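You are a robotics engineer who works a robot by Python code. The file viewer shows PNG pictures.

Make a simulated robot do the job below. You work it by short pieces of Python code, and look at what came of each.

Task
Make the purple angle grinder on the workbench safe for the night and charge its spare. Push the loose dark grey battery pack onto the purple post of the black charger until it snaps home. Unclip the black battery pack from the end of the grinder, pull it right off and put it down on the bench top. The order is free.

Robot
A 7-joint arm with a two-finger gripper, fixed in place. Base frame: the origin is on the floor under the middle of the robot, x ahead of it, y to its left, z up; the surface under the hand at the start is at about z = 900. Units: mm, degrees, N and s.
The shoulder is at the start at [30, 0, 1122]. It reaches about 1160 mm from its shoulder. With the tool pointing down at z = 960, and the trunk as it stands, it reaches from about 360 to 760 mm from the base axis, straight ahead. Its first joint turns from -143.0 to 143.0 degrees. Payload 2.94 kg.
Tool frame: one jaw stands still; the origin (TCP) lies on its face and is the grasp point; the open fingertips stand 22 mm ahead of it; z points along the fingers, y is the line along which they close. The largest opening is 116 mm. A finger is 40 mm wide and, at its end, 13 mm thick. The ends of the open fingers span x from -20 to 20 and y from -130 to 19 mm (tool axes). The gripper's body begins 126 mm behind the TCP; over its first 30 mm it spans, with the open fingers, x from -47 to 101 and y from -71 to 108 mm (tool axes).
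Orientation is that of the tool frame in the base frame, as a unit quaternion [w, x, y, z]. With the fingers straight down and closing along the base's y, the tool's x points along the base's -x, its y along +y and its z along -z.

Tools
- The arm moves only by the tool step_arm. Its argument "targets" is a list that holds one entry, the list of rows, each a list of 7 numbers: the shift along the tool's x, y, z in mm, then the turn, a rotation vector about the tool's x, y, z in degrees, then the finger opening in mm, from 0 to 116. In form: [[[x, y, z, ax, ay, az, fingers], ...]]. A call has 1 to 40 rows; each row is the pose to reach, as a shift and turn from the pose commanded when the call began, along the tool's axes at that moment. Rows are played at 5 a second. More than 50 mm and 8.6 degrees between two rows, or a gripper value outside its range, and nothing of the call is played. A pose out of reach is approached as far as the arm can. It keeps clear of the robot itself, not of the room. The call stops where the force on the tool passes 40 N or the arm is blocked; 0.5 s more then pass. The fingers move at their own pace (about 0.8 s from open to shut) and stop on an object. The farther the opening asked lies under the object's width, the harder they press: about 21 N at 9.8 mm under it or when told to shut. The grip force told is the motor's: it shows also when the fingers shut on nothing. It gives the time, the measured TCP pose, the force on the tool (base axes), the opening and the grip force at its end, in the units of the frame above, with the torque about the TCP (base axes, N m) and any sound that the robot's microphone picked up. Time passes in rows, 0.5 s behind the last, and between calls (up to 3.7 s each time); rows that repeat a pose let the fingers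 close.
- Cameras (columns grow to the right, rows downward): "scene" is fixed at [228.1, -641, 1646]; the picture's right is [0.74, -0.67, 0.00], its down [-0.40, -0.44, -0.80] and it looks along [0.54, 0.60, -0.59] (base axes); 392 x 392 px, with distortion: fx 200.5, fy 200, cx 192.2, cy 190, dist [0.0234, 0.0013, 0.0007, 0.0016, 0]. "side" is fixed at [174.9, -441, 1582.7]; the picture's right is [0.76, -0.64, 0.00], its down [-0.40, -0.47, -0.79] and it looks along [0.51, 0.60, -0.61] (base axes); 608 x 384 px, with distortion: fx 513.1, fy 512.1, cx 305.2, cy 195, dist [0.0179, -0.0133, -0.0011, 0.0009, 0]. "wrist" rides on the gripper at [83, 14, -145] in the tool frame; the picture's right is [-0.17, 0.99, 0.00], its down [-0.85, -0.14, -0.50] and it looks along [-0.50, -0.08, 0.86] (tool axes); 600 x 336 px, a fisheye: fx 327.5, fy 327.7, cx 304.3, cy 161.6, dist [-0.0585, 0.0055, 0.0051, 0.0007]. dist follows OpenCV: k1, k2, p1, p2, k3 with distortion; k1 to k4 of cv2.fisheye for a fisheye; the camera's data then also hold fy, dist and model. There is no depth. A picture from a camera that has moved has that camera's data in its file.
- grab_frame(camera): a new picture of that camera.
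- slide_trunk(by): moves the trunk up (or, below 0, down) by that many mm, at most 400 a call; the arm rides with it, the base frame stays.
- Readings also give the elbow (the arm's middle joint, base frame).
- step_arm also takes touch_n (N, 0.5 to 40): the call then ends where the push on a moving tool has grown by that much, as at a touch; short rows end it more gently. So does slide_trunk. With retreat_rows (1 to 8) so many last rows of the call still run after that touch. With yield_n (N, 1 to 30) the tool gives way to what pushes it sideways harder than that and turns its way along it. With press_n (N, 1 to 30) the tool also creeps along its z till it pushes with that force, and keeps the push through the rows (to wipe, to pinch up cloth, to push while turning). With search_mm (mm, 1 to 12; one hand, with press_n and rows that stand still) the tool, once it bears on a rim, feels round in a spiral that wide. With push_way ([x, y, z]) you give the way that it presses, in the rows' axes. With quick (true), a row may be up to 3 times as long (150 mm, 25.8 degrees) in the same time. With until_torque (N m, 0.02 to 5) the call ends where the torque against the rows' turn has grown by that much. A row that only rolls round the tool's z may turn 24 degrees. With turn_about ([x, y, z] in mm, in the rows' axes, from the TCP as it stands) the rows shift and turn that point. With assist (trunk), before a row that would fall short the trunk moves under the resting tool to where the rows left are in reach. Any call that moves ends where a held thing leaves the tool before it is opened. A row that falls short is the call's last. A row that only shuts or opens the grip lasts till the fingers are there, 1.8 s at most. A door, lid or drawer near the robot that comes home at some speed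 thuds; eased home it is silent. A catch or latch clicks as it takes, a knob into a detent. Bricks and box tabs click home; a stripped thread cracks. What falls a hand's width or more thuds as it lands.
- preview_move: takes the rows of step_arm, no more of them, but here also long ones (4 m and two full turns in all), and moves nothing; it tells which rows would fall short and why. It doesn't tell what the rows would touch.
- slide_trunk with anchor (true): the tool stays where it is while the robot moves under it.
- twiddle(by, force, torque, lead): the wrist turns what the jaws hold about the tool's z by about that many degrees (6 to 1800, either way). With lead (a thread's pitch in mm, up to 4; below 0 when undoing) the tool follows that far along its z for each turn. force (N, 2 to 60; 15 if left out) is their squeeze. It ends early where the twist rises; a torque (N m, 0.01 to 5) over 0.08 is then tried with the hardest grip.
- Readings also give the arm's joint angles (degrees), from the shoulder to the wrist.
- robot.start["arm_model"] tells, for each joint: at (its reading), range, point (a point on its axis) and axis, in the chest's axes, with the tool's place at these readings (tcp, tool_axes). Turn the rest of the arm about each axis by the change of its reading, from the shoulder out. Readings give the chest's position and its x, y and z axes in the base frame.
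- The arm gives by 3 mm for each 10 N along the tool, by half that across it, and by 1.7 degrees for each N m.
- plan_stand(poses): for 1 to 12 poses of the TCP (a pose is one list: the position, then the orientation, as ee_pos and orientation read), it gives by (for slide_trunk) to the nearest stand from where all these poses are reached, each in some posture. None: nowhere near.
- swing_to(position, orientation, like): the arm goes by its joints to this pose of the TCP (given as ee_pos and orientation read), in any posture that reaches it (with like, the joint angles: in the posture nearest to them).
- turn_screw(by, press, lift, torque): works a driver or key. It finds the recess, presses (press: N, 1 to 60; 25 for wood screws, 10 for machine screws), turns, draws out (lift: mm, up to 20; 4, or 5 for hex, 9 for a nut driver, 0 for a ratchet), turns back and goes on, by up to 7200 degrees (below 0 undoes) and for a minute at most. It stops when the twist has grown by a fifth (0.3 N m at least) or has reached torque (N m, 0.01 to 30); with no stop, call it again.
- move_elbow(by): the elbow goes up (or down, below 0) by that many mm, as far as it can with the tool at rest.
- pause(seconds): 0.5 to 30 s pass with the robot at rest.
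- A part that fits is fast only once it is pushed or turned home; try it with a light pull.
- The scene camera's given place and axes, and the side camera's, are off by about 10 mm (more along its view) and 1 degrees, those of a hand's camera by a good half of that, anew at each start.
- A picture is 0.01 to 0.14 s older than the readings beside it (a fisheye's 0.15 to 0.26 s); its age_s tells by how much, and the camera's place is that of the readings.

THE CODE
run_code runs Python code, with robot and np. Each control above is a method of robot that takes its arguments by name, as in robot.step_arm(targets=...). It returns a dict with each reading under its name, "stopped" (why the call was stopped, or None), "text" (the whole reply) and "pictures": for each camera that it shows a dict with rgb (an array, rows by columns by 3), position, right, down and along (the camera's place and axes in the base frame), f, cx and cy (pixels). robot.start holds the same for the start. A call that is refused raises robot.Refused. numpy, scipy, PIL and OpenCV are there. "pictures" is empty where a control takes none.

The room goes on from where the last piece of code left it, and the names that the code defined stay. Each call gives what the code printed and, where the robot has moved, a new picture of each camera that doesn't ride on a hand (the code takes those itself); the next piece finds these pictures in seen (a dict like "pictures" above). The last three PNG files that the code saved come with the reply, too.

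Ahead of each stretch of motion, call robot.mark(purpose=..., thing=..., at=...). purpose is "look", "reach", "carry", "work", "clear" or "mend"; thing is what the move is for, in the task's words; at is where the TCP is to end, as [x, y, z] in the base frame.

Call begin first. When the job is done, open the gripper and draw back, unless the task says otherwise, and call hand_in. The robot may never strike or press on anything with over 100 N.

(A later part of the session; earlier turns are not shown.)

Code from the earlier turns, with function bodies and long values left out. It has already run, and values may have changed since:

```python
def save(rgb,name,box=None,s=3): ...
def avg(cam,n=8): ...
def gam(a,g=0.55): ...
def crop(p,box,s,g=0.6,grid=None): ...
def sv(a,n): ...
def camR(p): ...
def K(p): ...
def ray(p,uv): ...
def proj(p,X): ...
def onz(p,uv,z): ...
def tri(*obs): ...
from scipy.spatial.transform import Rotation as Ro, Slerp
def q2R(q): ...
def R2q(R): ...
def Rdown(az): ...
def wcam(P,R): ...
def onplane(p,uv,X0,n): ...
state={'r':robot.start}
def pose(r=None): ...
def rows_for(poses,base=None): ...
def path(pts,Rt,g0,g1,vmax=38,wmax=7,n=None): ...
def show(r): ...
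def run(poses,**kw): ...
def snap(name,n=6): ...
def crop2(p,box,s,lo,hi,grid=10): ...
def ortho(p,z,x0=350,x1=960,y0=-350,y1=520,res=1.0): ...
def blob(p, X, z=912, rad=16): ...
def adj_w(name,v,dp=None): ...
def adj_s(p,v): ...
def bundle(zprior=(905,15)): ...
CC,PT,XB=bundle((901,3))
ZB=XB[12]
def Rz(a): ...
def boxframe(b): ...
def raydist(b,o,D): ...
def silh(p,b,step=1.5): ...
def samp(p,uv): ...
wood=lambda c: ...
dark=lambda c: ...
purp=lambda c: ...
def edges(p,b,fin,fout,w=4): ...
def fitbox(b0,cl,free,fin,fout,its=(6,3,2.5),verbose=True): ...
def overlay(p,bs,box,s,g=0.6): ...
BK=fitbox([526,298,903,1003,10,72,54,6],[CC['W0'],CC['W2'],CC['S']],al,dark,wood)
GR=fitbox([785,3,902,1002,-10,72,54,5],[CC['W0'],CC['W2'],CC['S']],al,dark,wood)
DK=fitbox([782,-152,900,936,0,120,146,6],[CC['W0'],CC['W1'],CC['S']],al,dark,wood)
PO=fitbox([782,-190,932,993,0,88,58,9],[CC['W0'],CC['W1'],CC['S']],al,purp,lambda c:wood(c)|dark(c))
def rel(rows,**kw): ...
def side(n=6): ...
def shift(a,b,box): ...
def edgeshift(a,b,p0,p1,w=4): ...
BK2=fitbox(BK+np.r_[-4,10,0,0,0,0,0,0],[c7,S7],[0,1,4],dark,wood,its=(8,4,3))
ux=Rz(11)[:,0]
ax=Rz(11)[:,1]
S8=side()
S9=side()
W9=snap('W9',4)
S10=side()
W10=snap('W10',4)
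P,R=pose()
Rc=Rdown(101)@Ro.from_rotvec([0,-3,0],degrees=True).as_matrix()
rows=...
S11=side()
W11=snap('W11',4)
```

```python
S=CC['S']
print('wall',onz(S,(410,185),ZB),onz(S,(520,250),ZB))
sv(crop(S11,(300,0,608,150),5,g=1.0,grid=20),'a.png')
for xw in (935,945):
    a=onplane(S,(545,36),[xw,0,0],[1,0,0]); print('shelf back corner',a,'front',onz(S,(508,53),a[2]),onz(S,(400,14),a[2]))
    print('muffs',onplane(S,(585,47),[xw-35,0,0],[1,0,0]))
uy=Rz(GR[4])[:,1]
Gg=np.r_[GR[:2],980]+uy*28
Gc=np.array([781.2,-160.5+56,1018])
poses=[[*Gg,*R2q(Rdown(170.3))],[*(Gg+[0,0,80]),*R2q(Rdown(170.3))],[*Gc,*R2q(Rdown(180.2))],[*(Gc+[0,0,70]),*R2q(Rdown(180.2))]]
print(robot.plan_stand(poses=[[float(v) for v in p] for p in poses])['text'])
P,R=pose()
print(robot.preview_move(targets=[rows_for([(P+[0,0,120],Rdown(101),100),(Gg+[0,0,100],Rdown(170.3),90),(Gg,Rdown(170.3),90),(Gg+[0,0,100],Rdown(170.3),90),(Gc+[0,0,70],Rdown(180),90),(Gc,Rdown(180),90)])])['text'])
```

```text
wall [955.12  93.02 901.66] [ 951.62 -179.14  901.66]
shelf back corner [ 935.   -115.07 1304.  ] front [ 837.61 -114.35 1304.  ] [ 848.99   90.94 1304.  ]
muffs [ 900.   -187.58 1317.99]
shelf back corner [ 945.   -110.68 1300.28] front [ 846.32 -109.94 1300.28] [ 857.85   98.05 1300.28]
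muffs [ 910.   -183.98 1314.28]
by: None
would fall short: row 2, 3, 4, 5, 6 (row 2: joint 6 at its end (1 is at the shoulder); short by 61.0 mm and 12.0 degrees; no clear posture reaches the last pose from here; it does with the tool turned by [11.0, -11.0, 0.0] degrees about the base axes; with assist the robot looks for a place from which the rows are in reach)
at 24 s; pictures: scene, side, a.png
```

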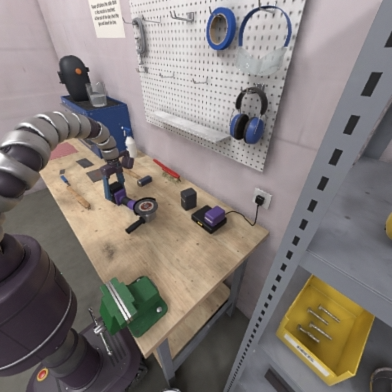

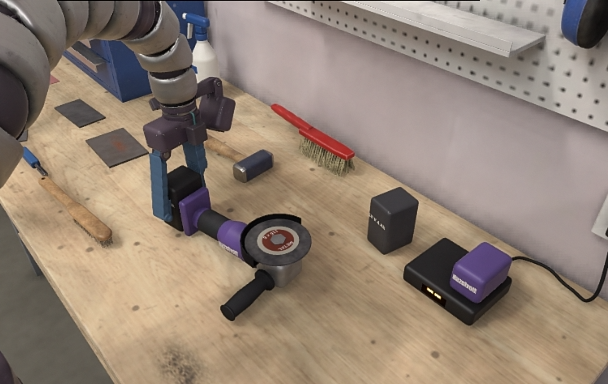

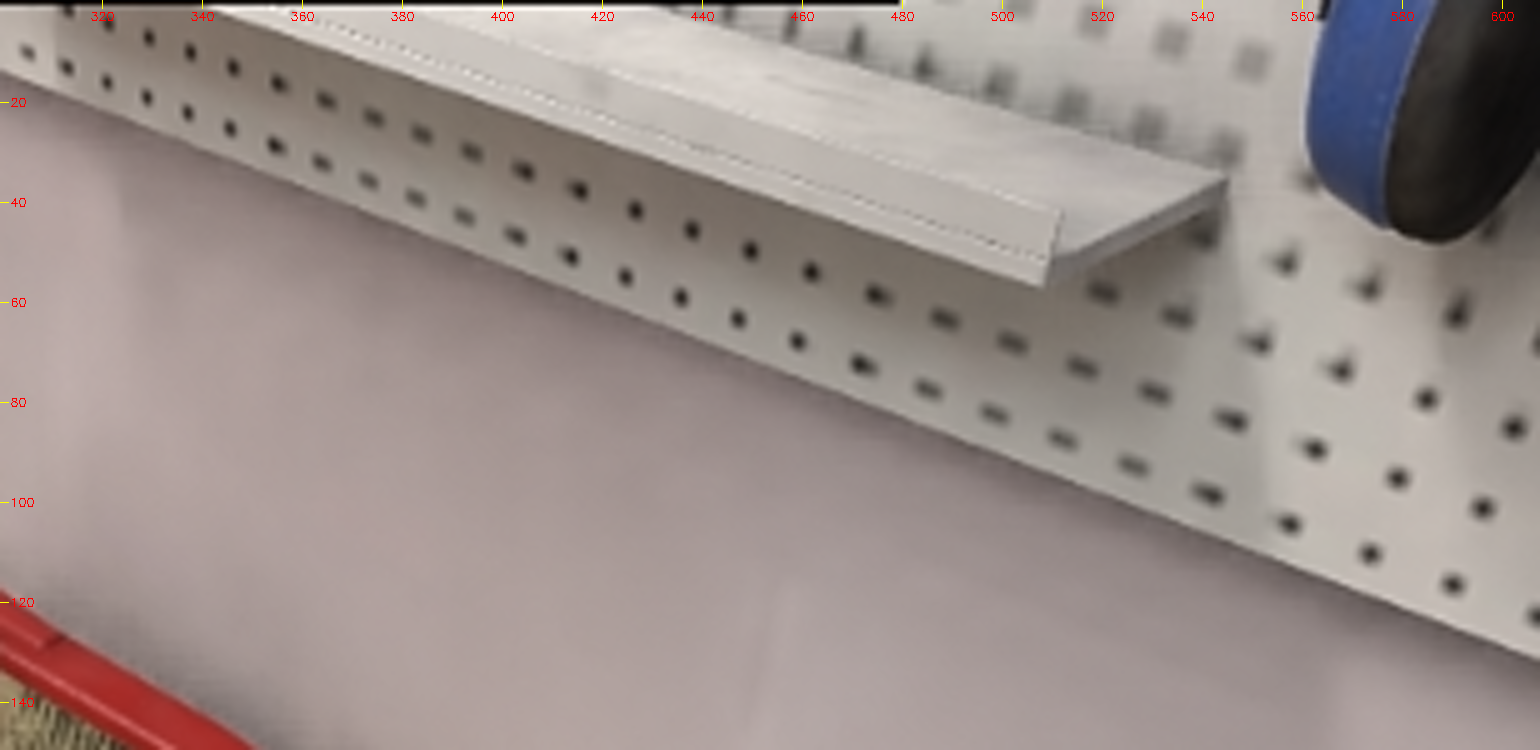

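```python
def Rtilt(az,t): return Rdown(az)@Ro.from_rotvec([0,-t,0],degrees=True).as_matrix()
print(Rtilt(180,25)[:,2])
ug=Rz(GR[4])[:,0]
Gg=np.r_[GR[:2],984]+uy*28+ug*5
Gc=np.array([786.2,-160.5+56,1022])
for t in (20,25,30):
    print(t,robot.preview_move(targets=[rows_for([(P+[0,0,120],Rdown(101),100),(Gg+[-45,0,90],Rtilt(170.3,t),90),(Gg,Rtilt(170.3,t),90),(Gg+[0,0,100],Rtilt(170.3,t),90),(Gc+[0,0,70],Rtilt(180,t),90),(Gc,Rtilt(180,t),90),(Gc+[0,-58,80],Rtilt(180,t),90)])])['text'])
```

```text
[ 0.42 -0.   -0.91]
20 every row is in reach
25 every row is in reach
30 every row is in reach
at 24 s; pictures: scene, side
```

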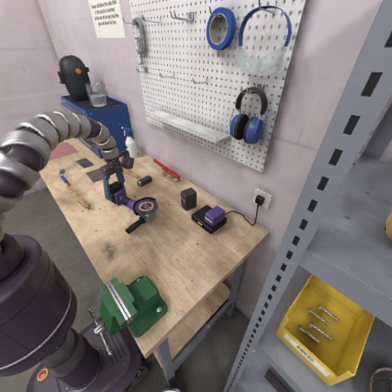

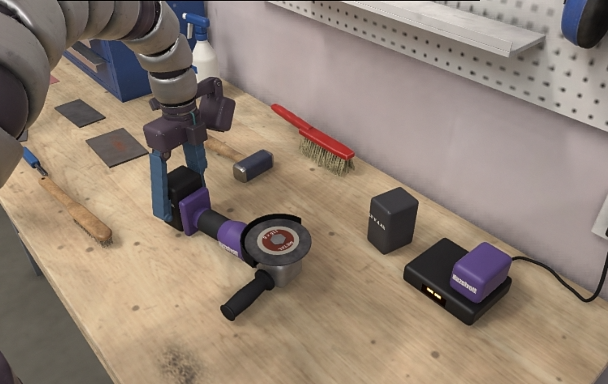

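```python
TL=22
P,R=pose(); B=P-ax*33
robot.mark(purpose='mend',thing='angle grinder: back to its place',at=B.round(1).tolist())
pp=path([B],R,62,62,n=5)+[(B+ux*1,R,88),(B+ux*4,R,96)]
rel(rows_for(pp))
P,R=pose(); Rg=Rtilt(170.3,TL)
Gg=np.r_[GR[:2],983]+uy*28+ug*5
A=Gg+uy*8-Rg[:,2]*68
robot.mark(purpose='reach',thing='dark grey battery pack',at=Gg.round(1).tolist())
up=[(P+[0,0,z]+ux*min(2,z/10),R,96) for z in (6,22,46,74)]
state_save=state['r']; state['r']={'ee_pos':up[-1][0],'orientation':R2q(R)}
Q=up[-1][0]
def bezpath(pts,Ra,Rb,g0,g1,ss):
    pts=[np.array(p,float) for p in pts]
    def bez(t):
        q=pts
        while len(q)>1: q=[a*(1-t)+b*t for a,b in zip(q[:-1],q[1:])]
        return q[0]
    T=np.linspace(0,1,200); C=np.array([bez(t) for t in T]); L=np.r_[0,np.cumsum(np.linalg.norm(np.diff(C,axis=0),axis=1))]
    sl=Slerp([0,1],Ro.from_matrix([Ra,Rb]))
    return [(bez(np.interp(s*L[-1],L,T)),sl(min(1,s)).as_matrix(),g0+(g1-g0)*s) for s in ss]
state['r']=state_save
v=np.array([7,8,9,9,9,9,9,9,9,8,6,4,2,1.]); ss=np.cumsum(v)/v.sum()
pp=up+bezpath([Q,Q+[0,0,75],A+[-40,20,60],A],R,Rg,96,88,ss)
print(np.array([p[0] for p in pp]).round())
rel(rows_for(pp))
W12=snap('W12',8); c12=adj_w('W12',XB[:6]); S12=side(10)
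sv(overlay(c12,[GR,DK,PO],(0,0,600,336),2.5,g=0.7),'a.png')
sv(overlay(S12,[BK],(130,130,350,350),4,g=0.7),'b.png')
```

```text
{'stopped': None, 'time': 26.3, 'ee_pos': [561.1, 288.1, 955.4], 'orientation': [0.024, 0.632, 0.774, -0.021], 'ft_force': [0.3, -1.1, 0.3], 'moment': [0.0, 0.01, 0.01], 'finger_gap': 96.3, 'finger_force': 0.0}
[[ 562.  288.  961.]
 [ 563.  288.  977.]
 [ 563.  288. 1001.]
 [ 563.  288. 1029.]
 [ 569.  281. 1052.]
 [ 583.  261. 1068.]
 [ 601.  237. 1078.]
 [ 620.  211. 1084.]
 [ 639.  186. 1087.]
 [ 659.  160. 1089.]
 [ 679.  135. 1088.]
 [ 699.  110. 1085.]
 [ 719.   85. 1079.]
 [ 738.   65. 1071.]
 [ 752.   51. 1062.]
 [ 761.   43. 1054.]
 [ 765.   40. 1049.]
 [ 767.   39. 1046.]]
{'stopped': None, 'time': 30.5, 'ee_pos': [765.2, 38.2, 1046.8], 'orientation': [0.188, 0.087, 0.978, -0.017], 'ft_force': [0.0, -0.2, 0.3], 'moment': [0.01, 0.02, 0.01], 'finger_gap': 87.3, 'finger_force': 0.1}
at 31 s; pictures: scene, side, a.png, b.png
```

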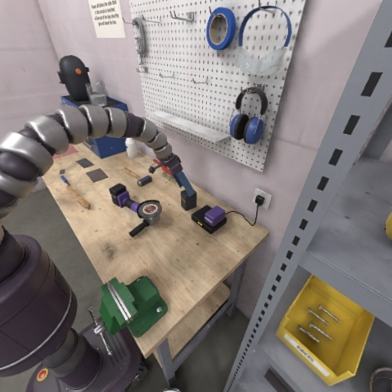

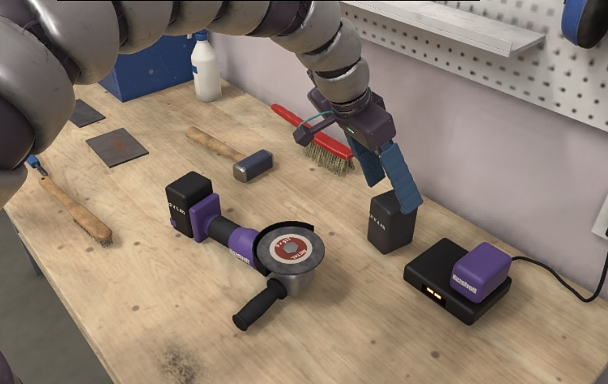

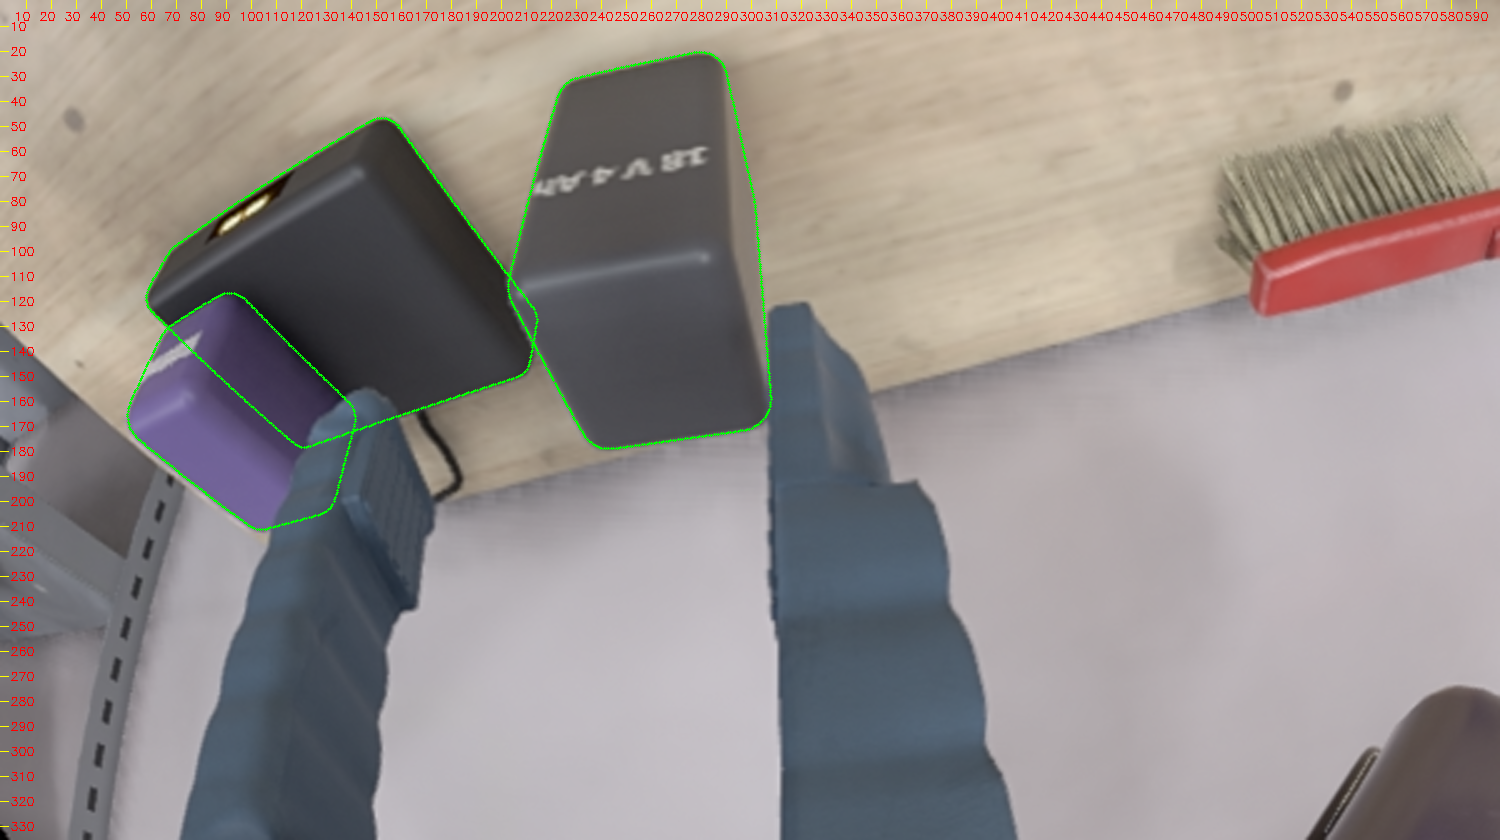

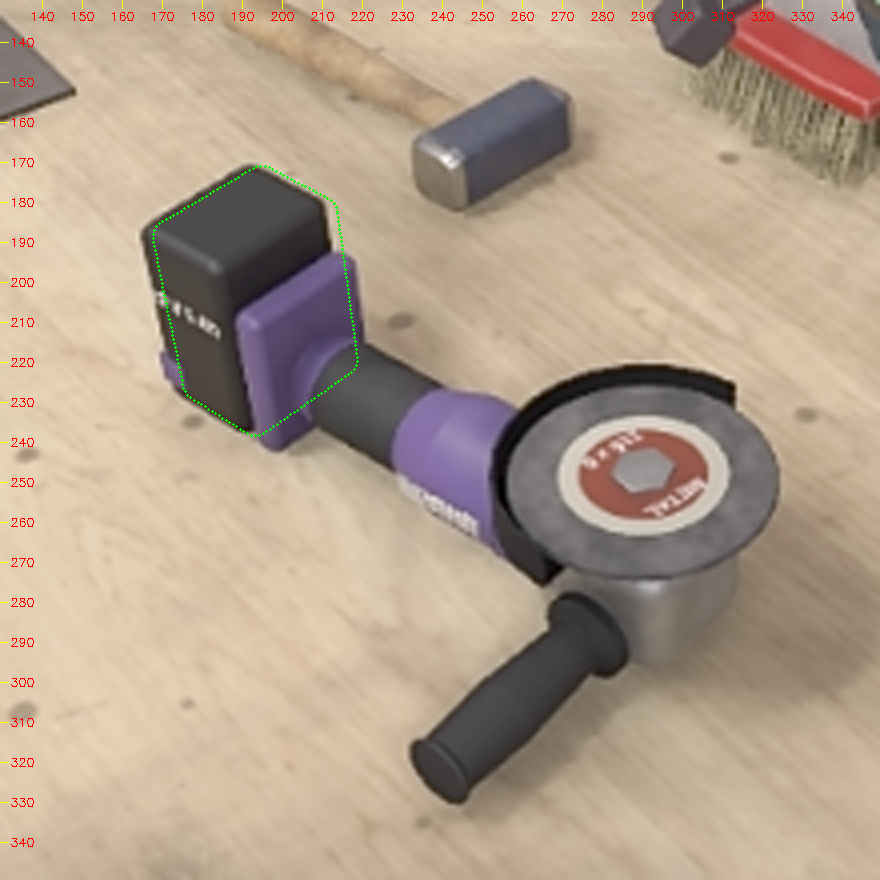

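```python
T=Gg+uy*0.8
pp=path([T+uy*6-Rg[:,2]*12,T],Rg,88,74,n=7)+[(T,Rg,62),(T,Rg,40),(T,Rg,40)]
rel(rows_for(pp))
W13=snap('W13',6); c13=adj_w('W13',XB[:6]); S13=side(8)
GR2=fitbox(GR,[c13,S13],[0,1,4],dark,wood)
Pg,Rgm=pose()
sv(overlay(c13,[GR2,DK,PO],(0,0,600,336),2.5,g=0.7),'a.png')
sv(overlay(S13,[GR2],(340,130,520,335),5,g=0.7),'b.png')
```

```text
{'stopped': None, 'time': 33.9, 'ee_pos': [791.4, 26.6, 982.5], 'orientation': [0.191, 0.08, 0.978, -0.017], 'ft_force': [1.0, -2.3, 0.3], 'moment': [0.05, 0.08, 0.1], 'finger_gap': 57.2, 'finger_force': 20.9}
   >> mean force: [0.57, -0.05, -0.08]
[ 782.12   -0.73  901.29 1009.64   -8.99   73.9    57.75    9.11] rms 0.86 [155, 93]
at 34 s; pictures: scene, side, a.png, b.png
```

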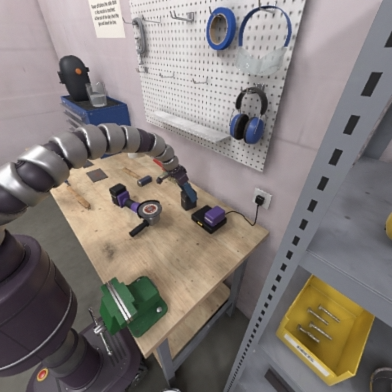

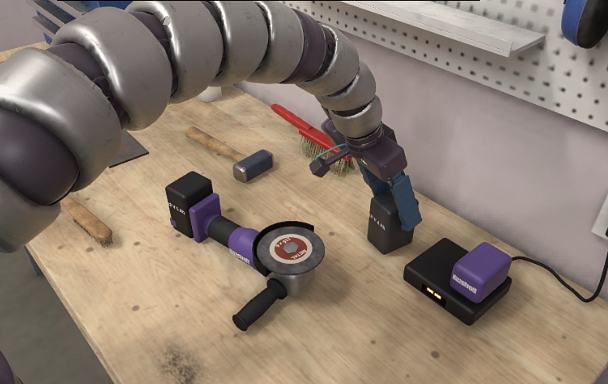

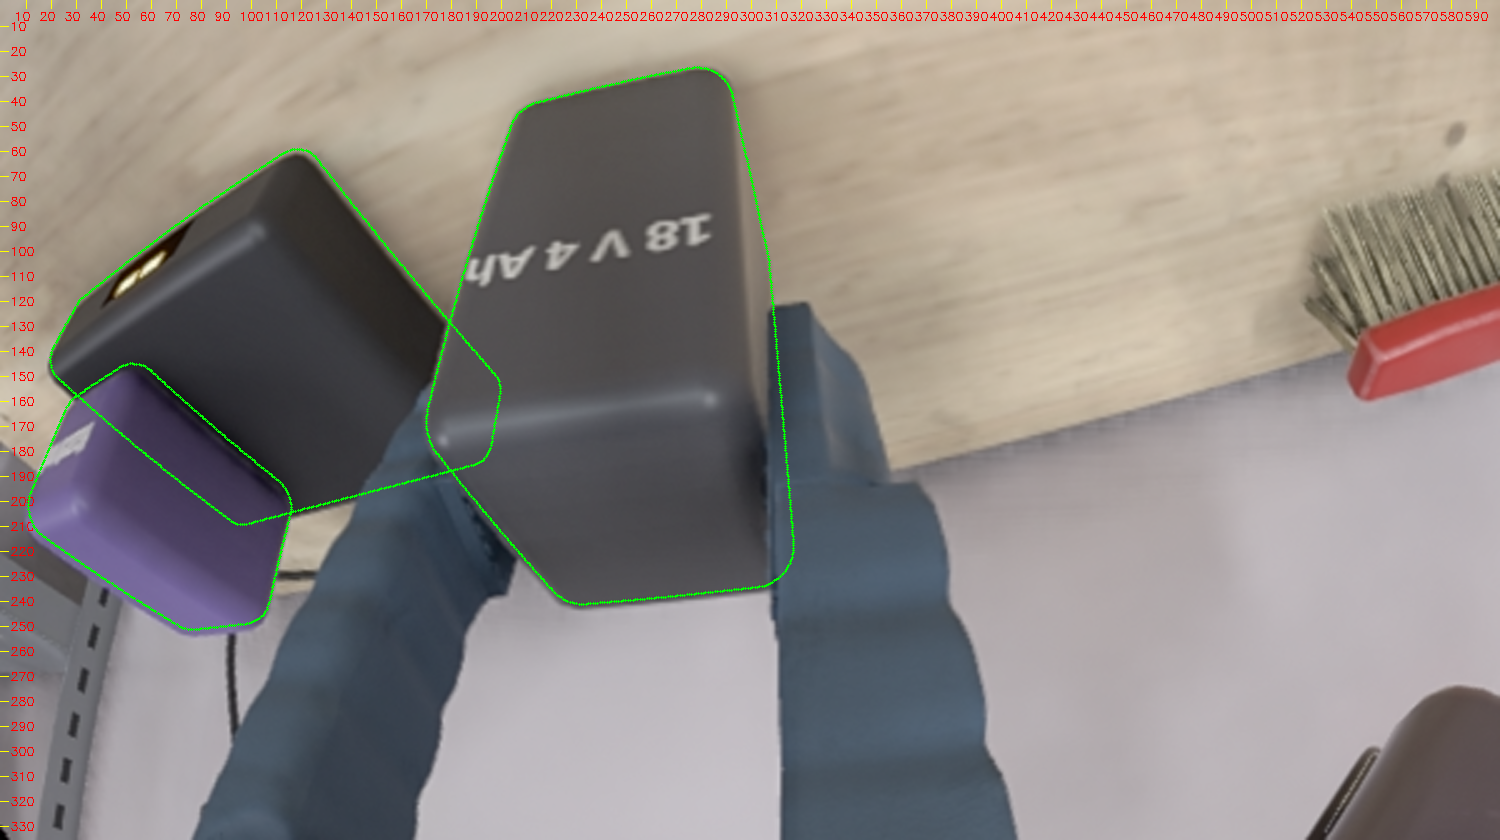

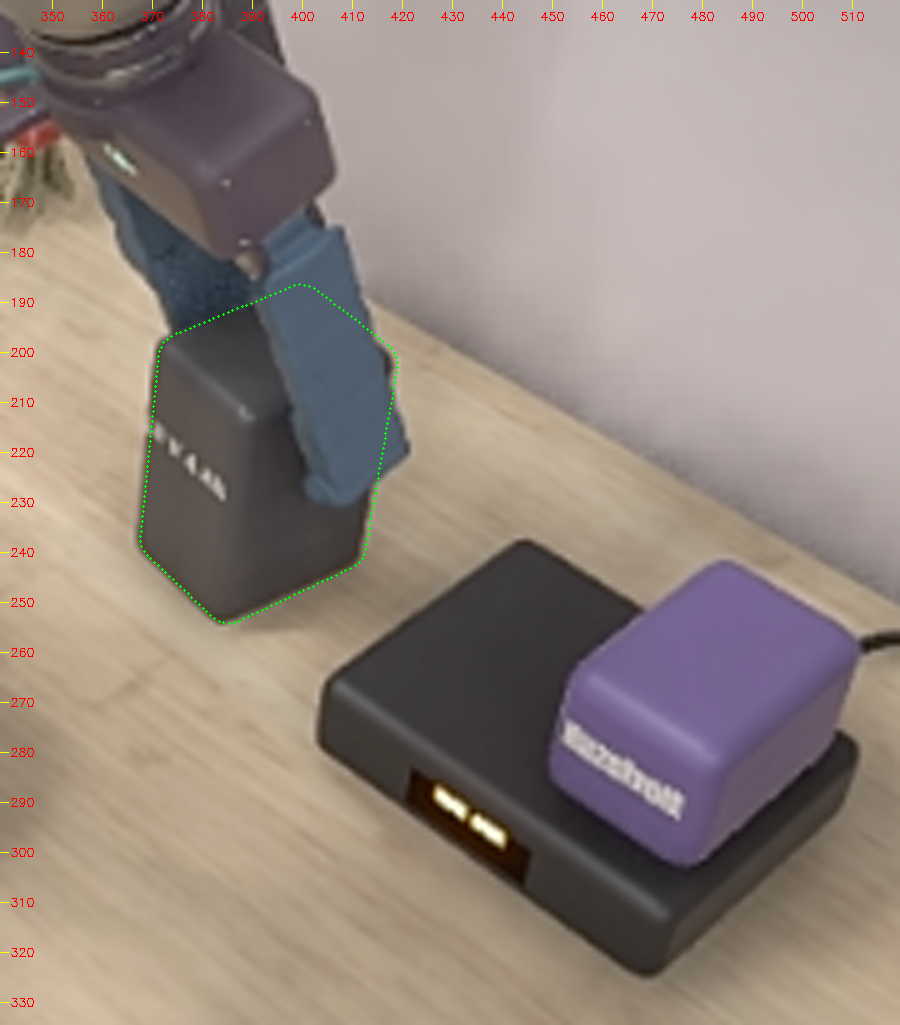

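```python
cT=Rgm.T@(np.r_[781.3,0,901.3]-Pg); RT=Rgm.T@Rz(-9.4)   # pack bottom centre and axes in tool
def tool_for(c,yaw):
    Rt=Rz(yaw)@RT.T; return np.array(c)-Rt@cT,Rt
H,Rh=tool_for([781.2,-130.5,1003],0.2)
robot.mark(purpose='carry',thing='dark grey battery pack to the purple post',at=tool_for([781.2,-132,940],0.2)[0].round(1).tolist())
P,R=pose()
pp=path([P+[0,0,85],H+[0,45,14],H],Rh,40,40,vmax=27)
print(np.array([p[0]+p[1]@cT for p in pp]).round())
rel(rows_for(pp+pp[-1:]))
W14=snap('W14',8); c14=adj_w('W14',XB[:6]); S14=side(10)
def held():
    P,R=pose(); c=P+R@cT; Rp=R@RT; yaw=np.degrees(np.arctan2(Rp[1,0],Rp[0,0])); t=Ro.from_matrix(Rz(yaw).T@Rp).as_rotvec(degrees=True); m=c+Rp[:,2]*54.1
    return np.array([m[0],m[1],m[2]-54.1,m[2]+54.1,yaw,73.3,57.2,8.5,t[0],t[1]])
hb=held(); print(hb)
sv(overlay(c14,[hb,DK,PO],(60,0,420,300),3.5,g=0.6),'a.png')
sv(overlay(S14,[hb,DK,PO],(380,140,530,335),5.5,g=0.6),'b.png')
```

```text
[[ 781.   -0.  906.]
 [ 782.   -1.  918.]
 [ 782.   -5.  935.]
 [ 782.  -15.  956.]
 [ 782.  -30.  975.]
 [ 781.  -51.  991.]
 [ 781.  -74. 1001.]
 [ 781.  -96. 1006.]
 [ 781. -114. 1006.]
 [ 781. -126. 1004.]
 [ 781. -131. 1003.]]
{'stopped': None, 'time': 36.8, 'ee_pos': [785.4, -100.9, 1084.3], 'orientation': [0.194, 0.001, 0.981, 0.0], 'ft_force': [0.0, 0.0, -4.2], 'moment': [0.15, -0.03, 0.0], 'finger_gap': 57.2, 'finger_force': 21.0}
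[ 779.84 -128.7  1002.99 1111.19   -0.13   73.3    57.2     8.5     0.18
   -0.26]
at 37 s; pictures: scene, side, a.png, b.png
```

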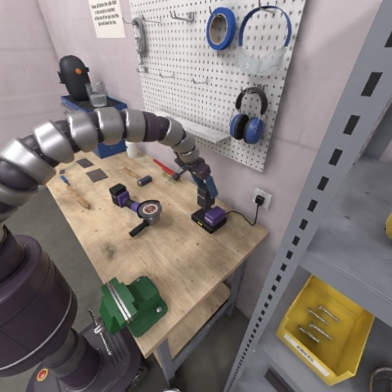

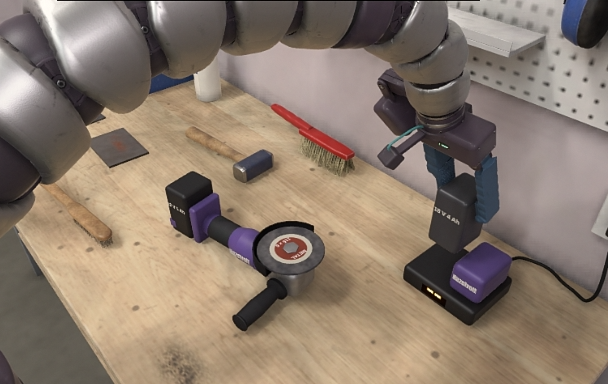

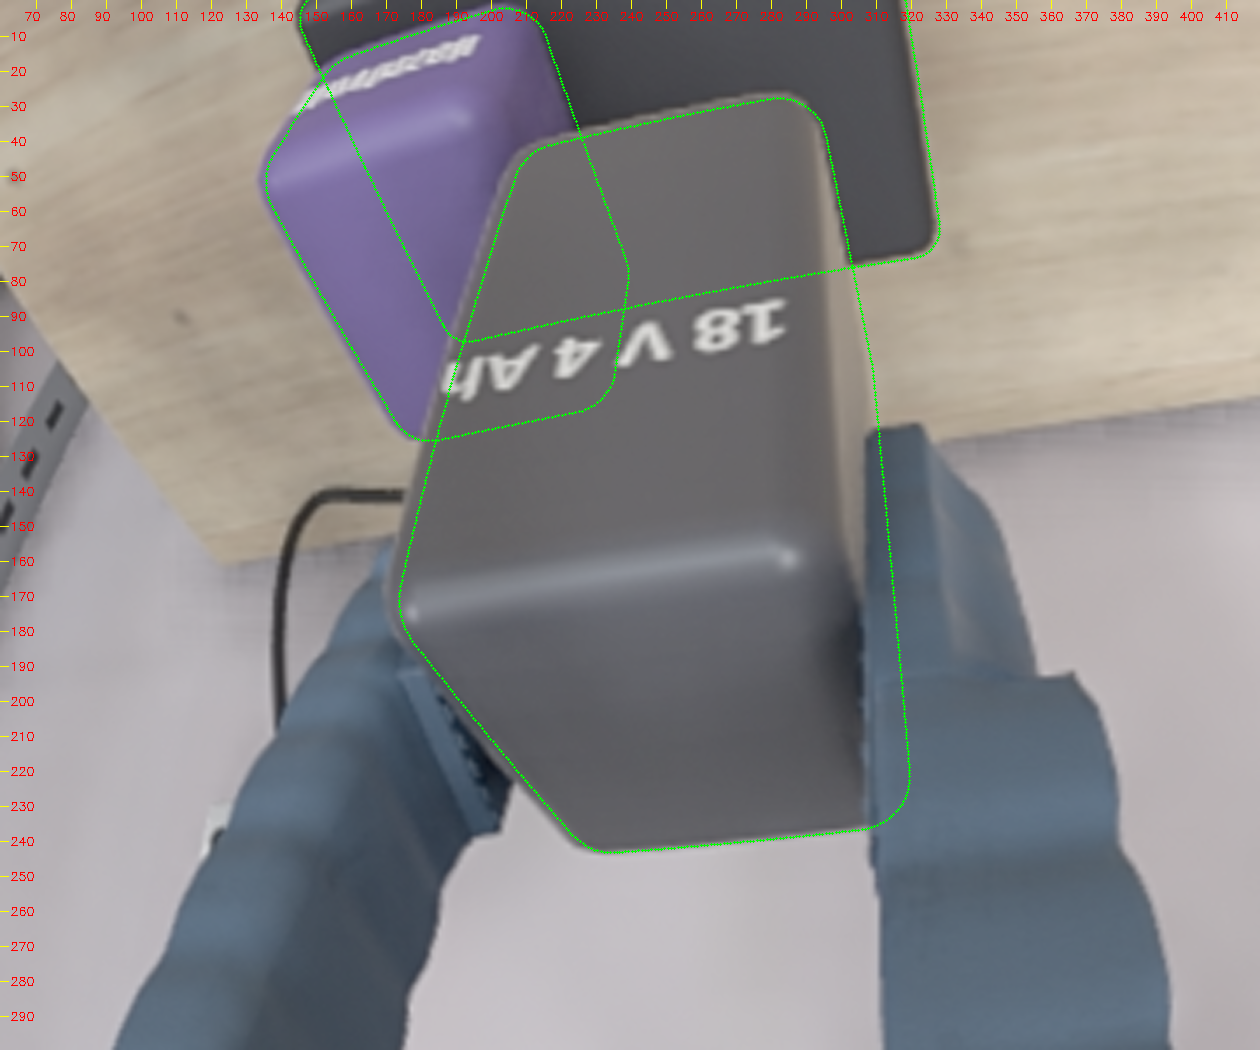

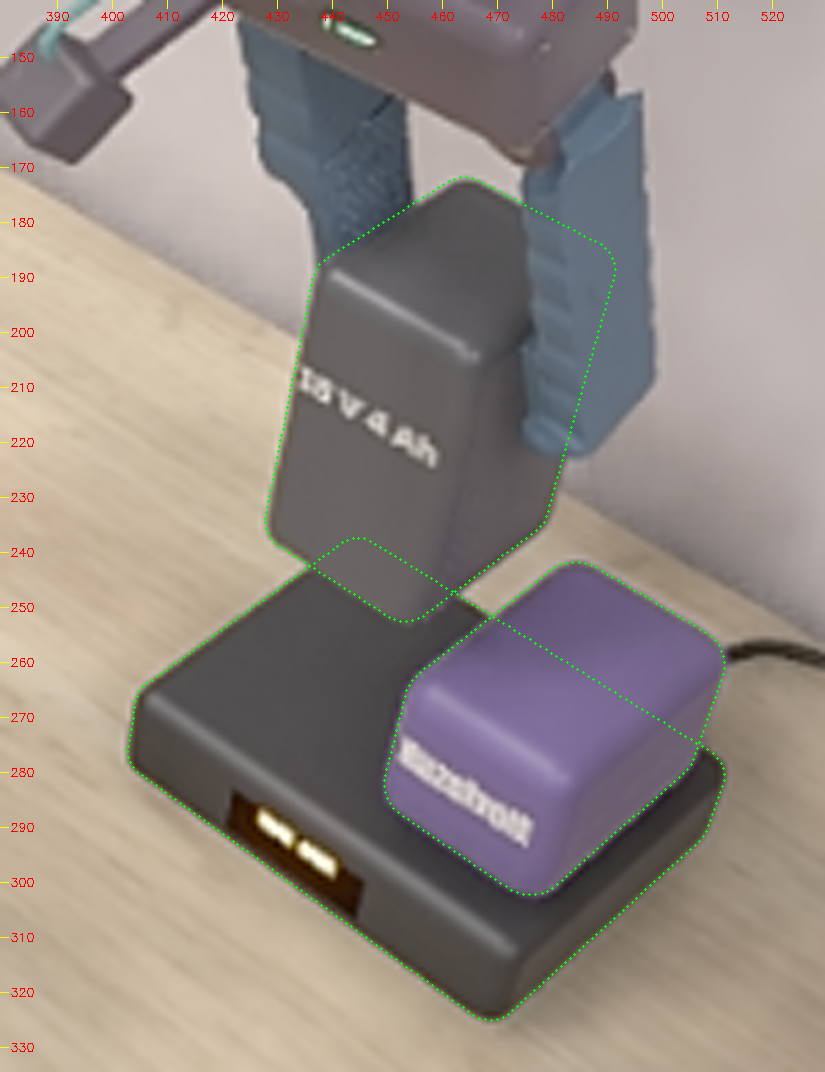

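```python
P,R=pose()
T,Rt=tool_for([781.2,-131.3,937],0.2)
robot.mark(purpose='work',thing='dark grey battery pack: push it onto the purple post',at=T.round(1).tolist())
pp=[(np.r_[T[:2],P[2]-3],Rt,40)]+[(np.r_[T[:2],z],Rt,40) for z in np.r_[np.arange(P[2]-8,T[2]+12,-5),np.arange(T[2]+10,T[2]-.1,-2)]]
rel(rows_for(pp),touch_n=4)
hb=held(); print(hb)
W15=snap('W15',6); c15=adj_w('W15',XB[:6]); S15=side(8)
sv(overlay(c15,[hb,DK,PO],(60,0,420,300),3.5,g=0.6),'a.png')
sv(overlay(S15,[hb,DK,PO],(380,160,530,335),6,g=0.6),'b.png')
```

```text
{'stopped': "stopped in row 4: the force on the tool changed by as much as was asked; the commanded pose now lies on the row's line, as far along as the tool got", 'time': 38.0, 'ee_pos': [786.5, -105.4, 1076.9], 'orientation': [0.192, -0.002, 0.981, -0.001], 'ft_force': [0.4, 0.0, -3.5], 'moment': [0.01, -0.05, -0.02], 'finger_gap': 57.2, 'finger_force': 21.0}
   >> stopped in row 4: the force on the tool changed by as much as was asked; the commanded pose now lies on the row's line, as far along as the tool got
[ 780.99 -133.31  995.7  1103.9     0.19   73.3    57.2     8.5    -0.
   -0.03]
at 38 s; pictures: scene, side, a.png, b.png
```

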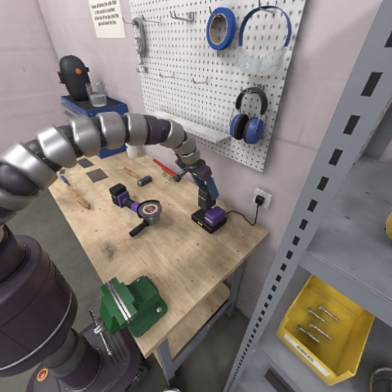

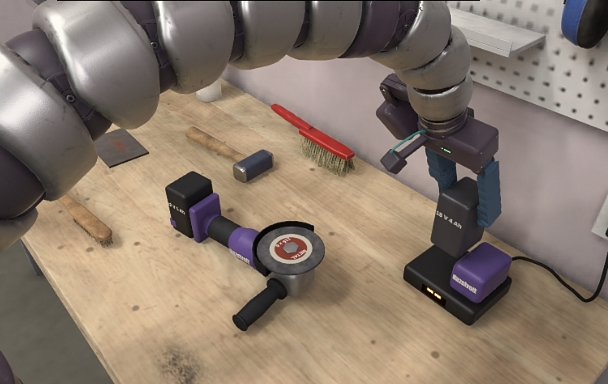

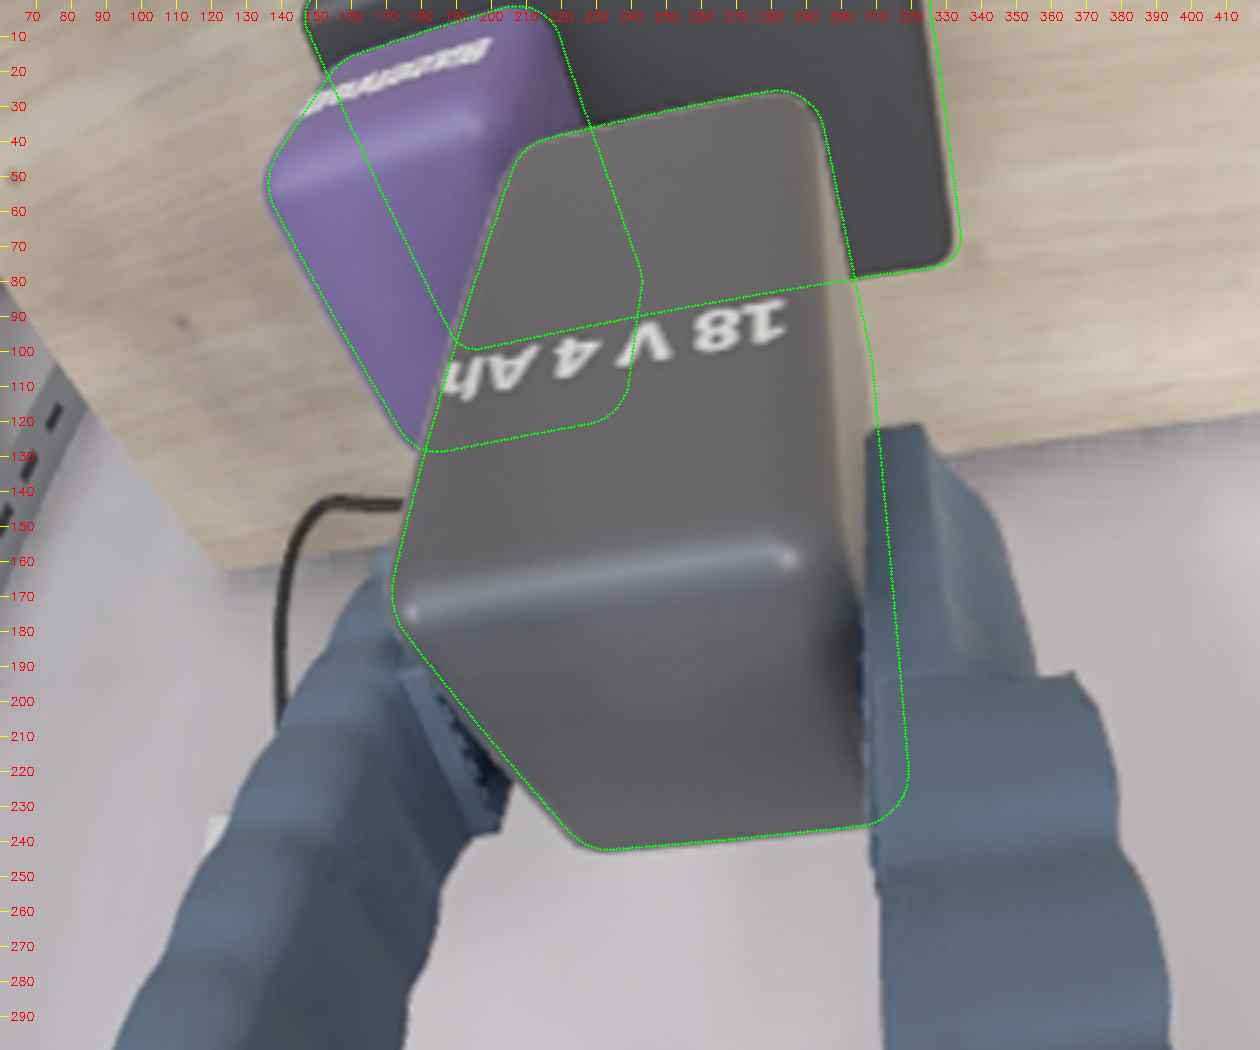

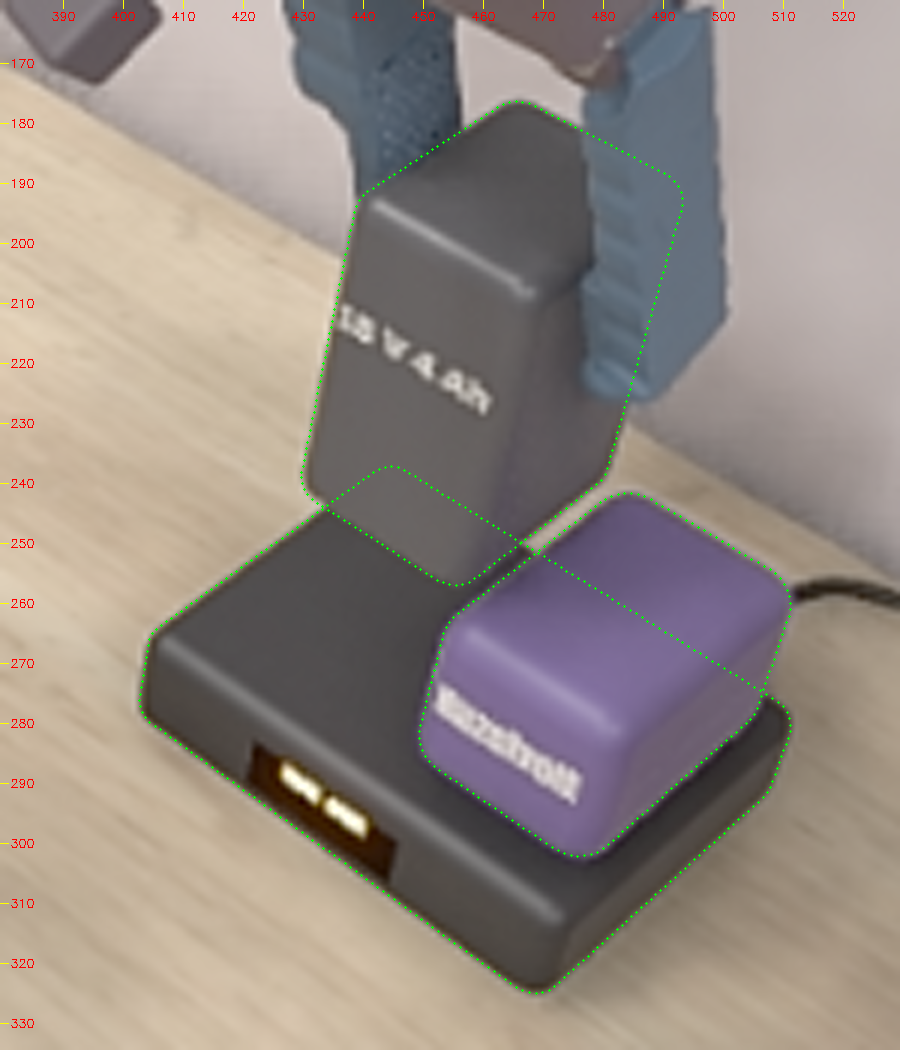

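```python
P,R=pose()
T,Rt=tool_for([781.2,-130.6,936.5],0.2)
pp=[(np.r_[T[:2],P[2]+0.8],Rt,40),(np.r_[T[:2],P[2]-1],Rt,40)]+[(np.r_[T[:2],z],Rt,40) for z in np.r_[np.arange(P[2]-5,T[2]+12,-5),np.arange(T[2]+10,T[2]-.1,-2)]]
rel(rows_for(pp),touch_n=4)
hb=held(); print(hb)
def look(n):
    global Wl,Sl
    snap(n,6); Wl=adj_w(n,XB[:6]); Sl=side(8); hb=held()
    sv(overlay(Wl,[hb,DK,PO],(60,0,420,300),3,g=0.6),'a.png')
    sv(overlay(Sl,[hb,DK,PO],(380,160,530,335),5,g=0.6),'b.png')
look('W16')
```

```text
{'stopped': "stopped in row 17: the force on the tool changed by as much as was asked; the commanded pose now lies on the row's line, as far along as the tool got", 'time': 41.9, 'ee_pos': [786.6, -101.7, 1021.2], 'orientation': [0.192, -0.002, 0.981, 0.0], 'ft_force': [-0.1, 0.7, -2.9], 'moment': [0.24, -0.01, -0.01], 'finger_gap': 57.2, 'finger_force': 20.5}
   >> stopped in row 17: the force on the tool changed by as much as was asked; the commanded pose now lies on the row's line, as far along as the tool got
[ 781.1  -129.56  939.94 1048.14    0.21   73.3    57.2     8.5     0.11
   -0.03]
at 42 s; pictures: scene, side, a.png, b.png
```

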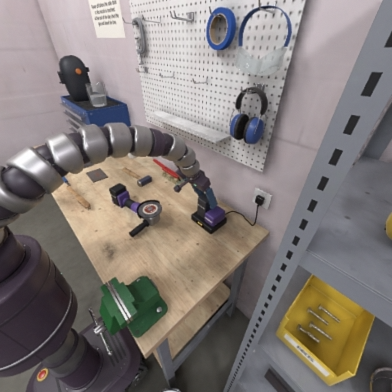

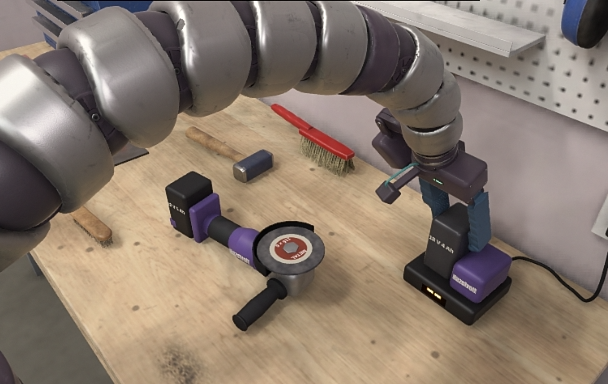

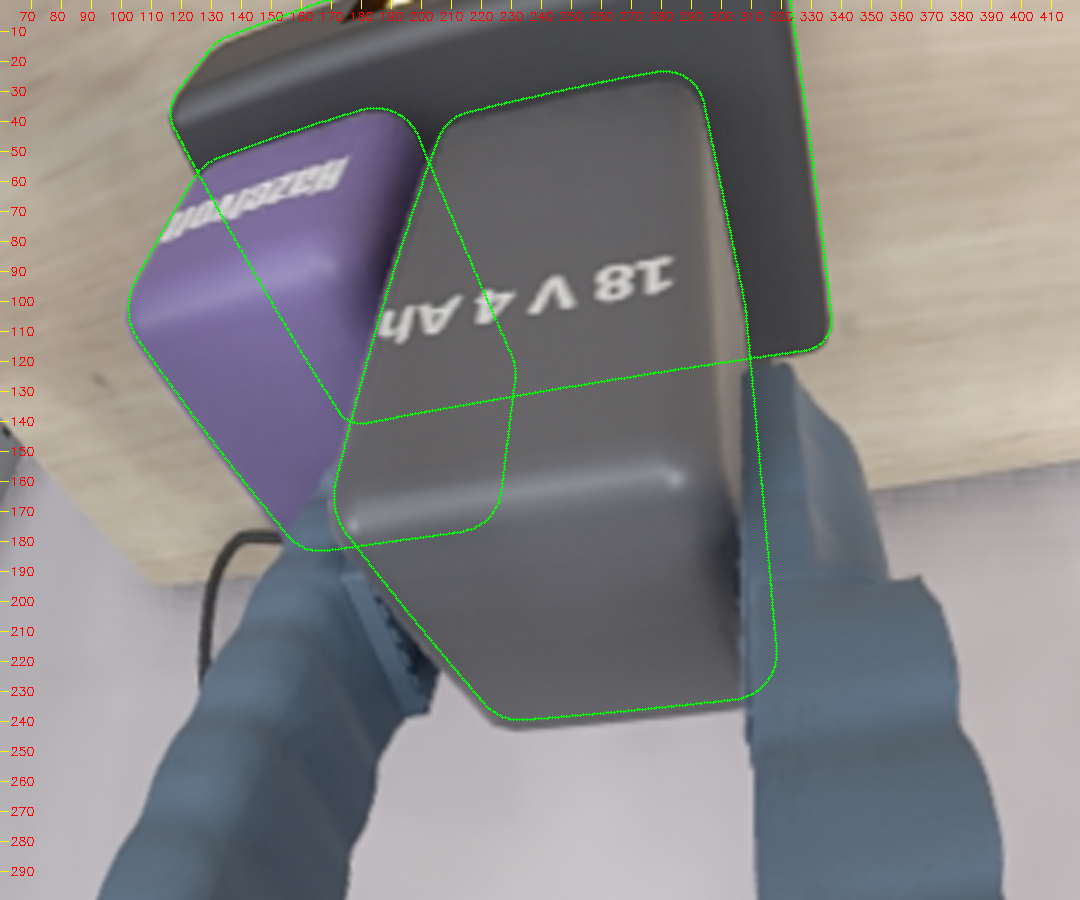

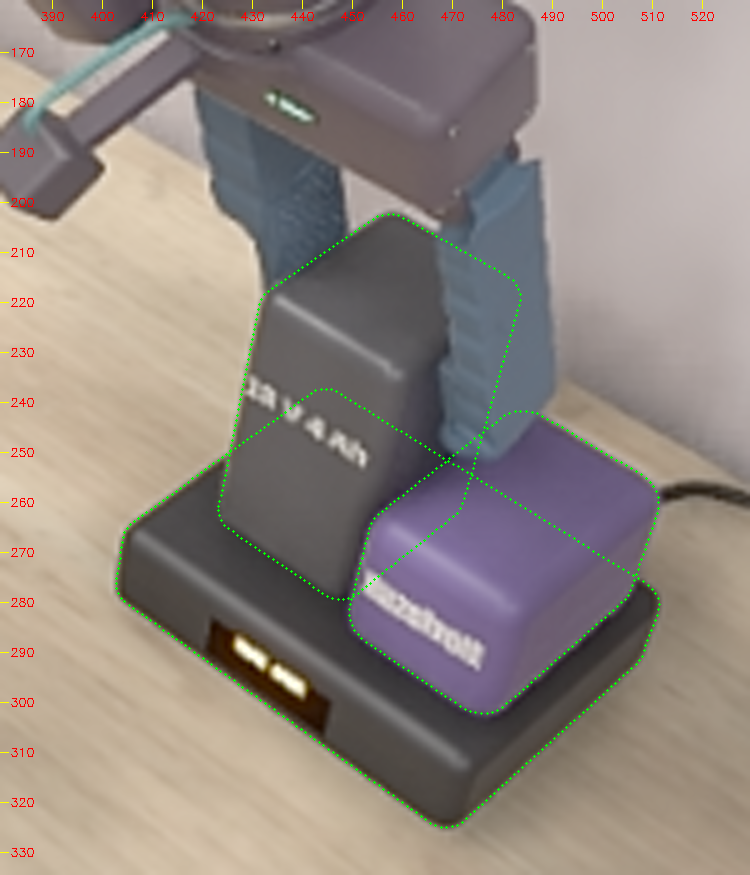

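```python
Sprev=Sl
P,R=pose()
pp=[(P+[0,-d,0.3],R,40) for d in (1.5,3,4.5,6,7,8,9)]
rel(rows_for(pp),touch_n=24)
print(held()); look('W17'); print('charger',shift(Sprev,Sl,(400,275,490,330)))
```

```text
{'stopped': None, 'time': 43.5, 'ee_pos': [786.5, -104.1, 1022.3], 'orientation': [0.19, -0.002, 0.982, 0.007], 'ft_force': [-1.7, 9.5, -1.8], 'moment': [0.62, 0.01, -0.04], 'finger_gap': 57.2, 'finger_force': 21.1}
[ 780.95 -131.6   940.69 1048.89    0.36   73.3    57.2     8.5     0.9
    0.21]
charger [0.17 0.04]
at 44 s; pictures: scene, side, a.png, b.png
```

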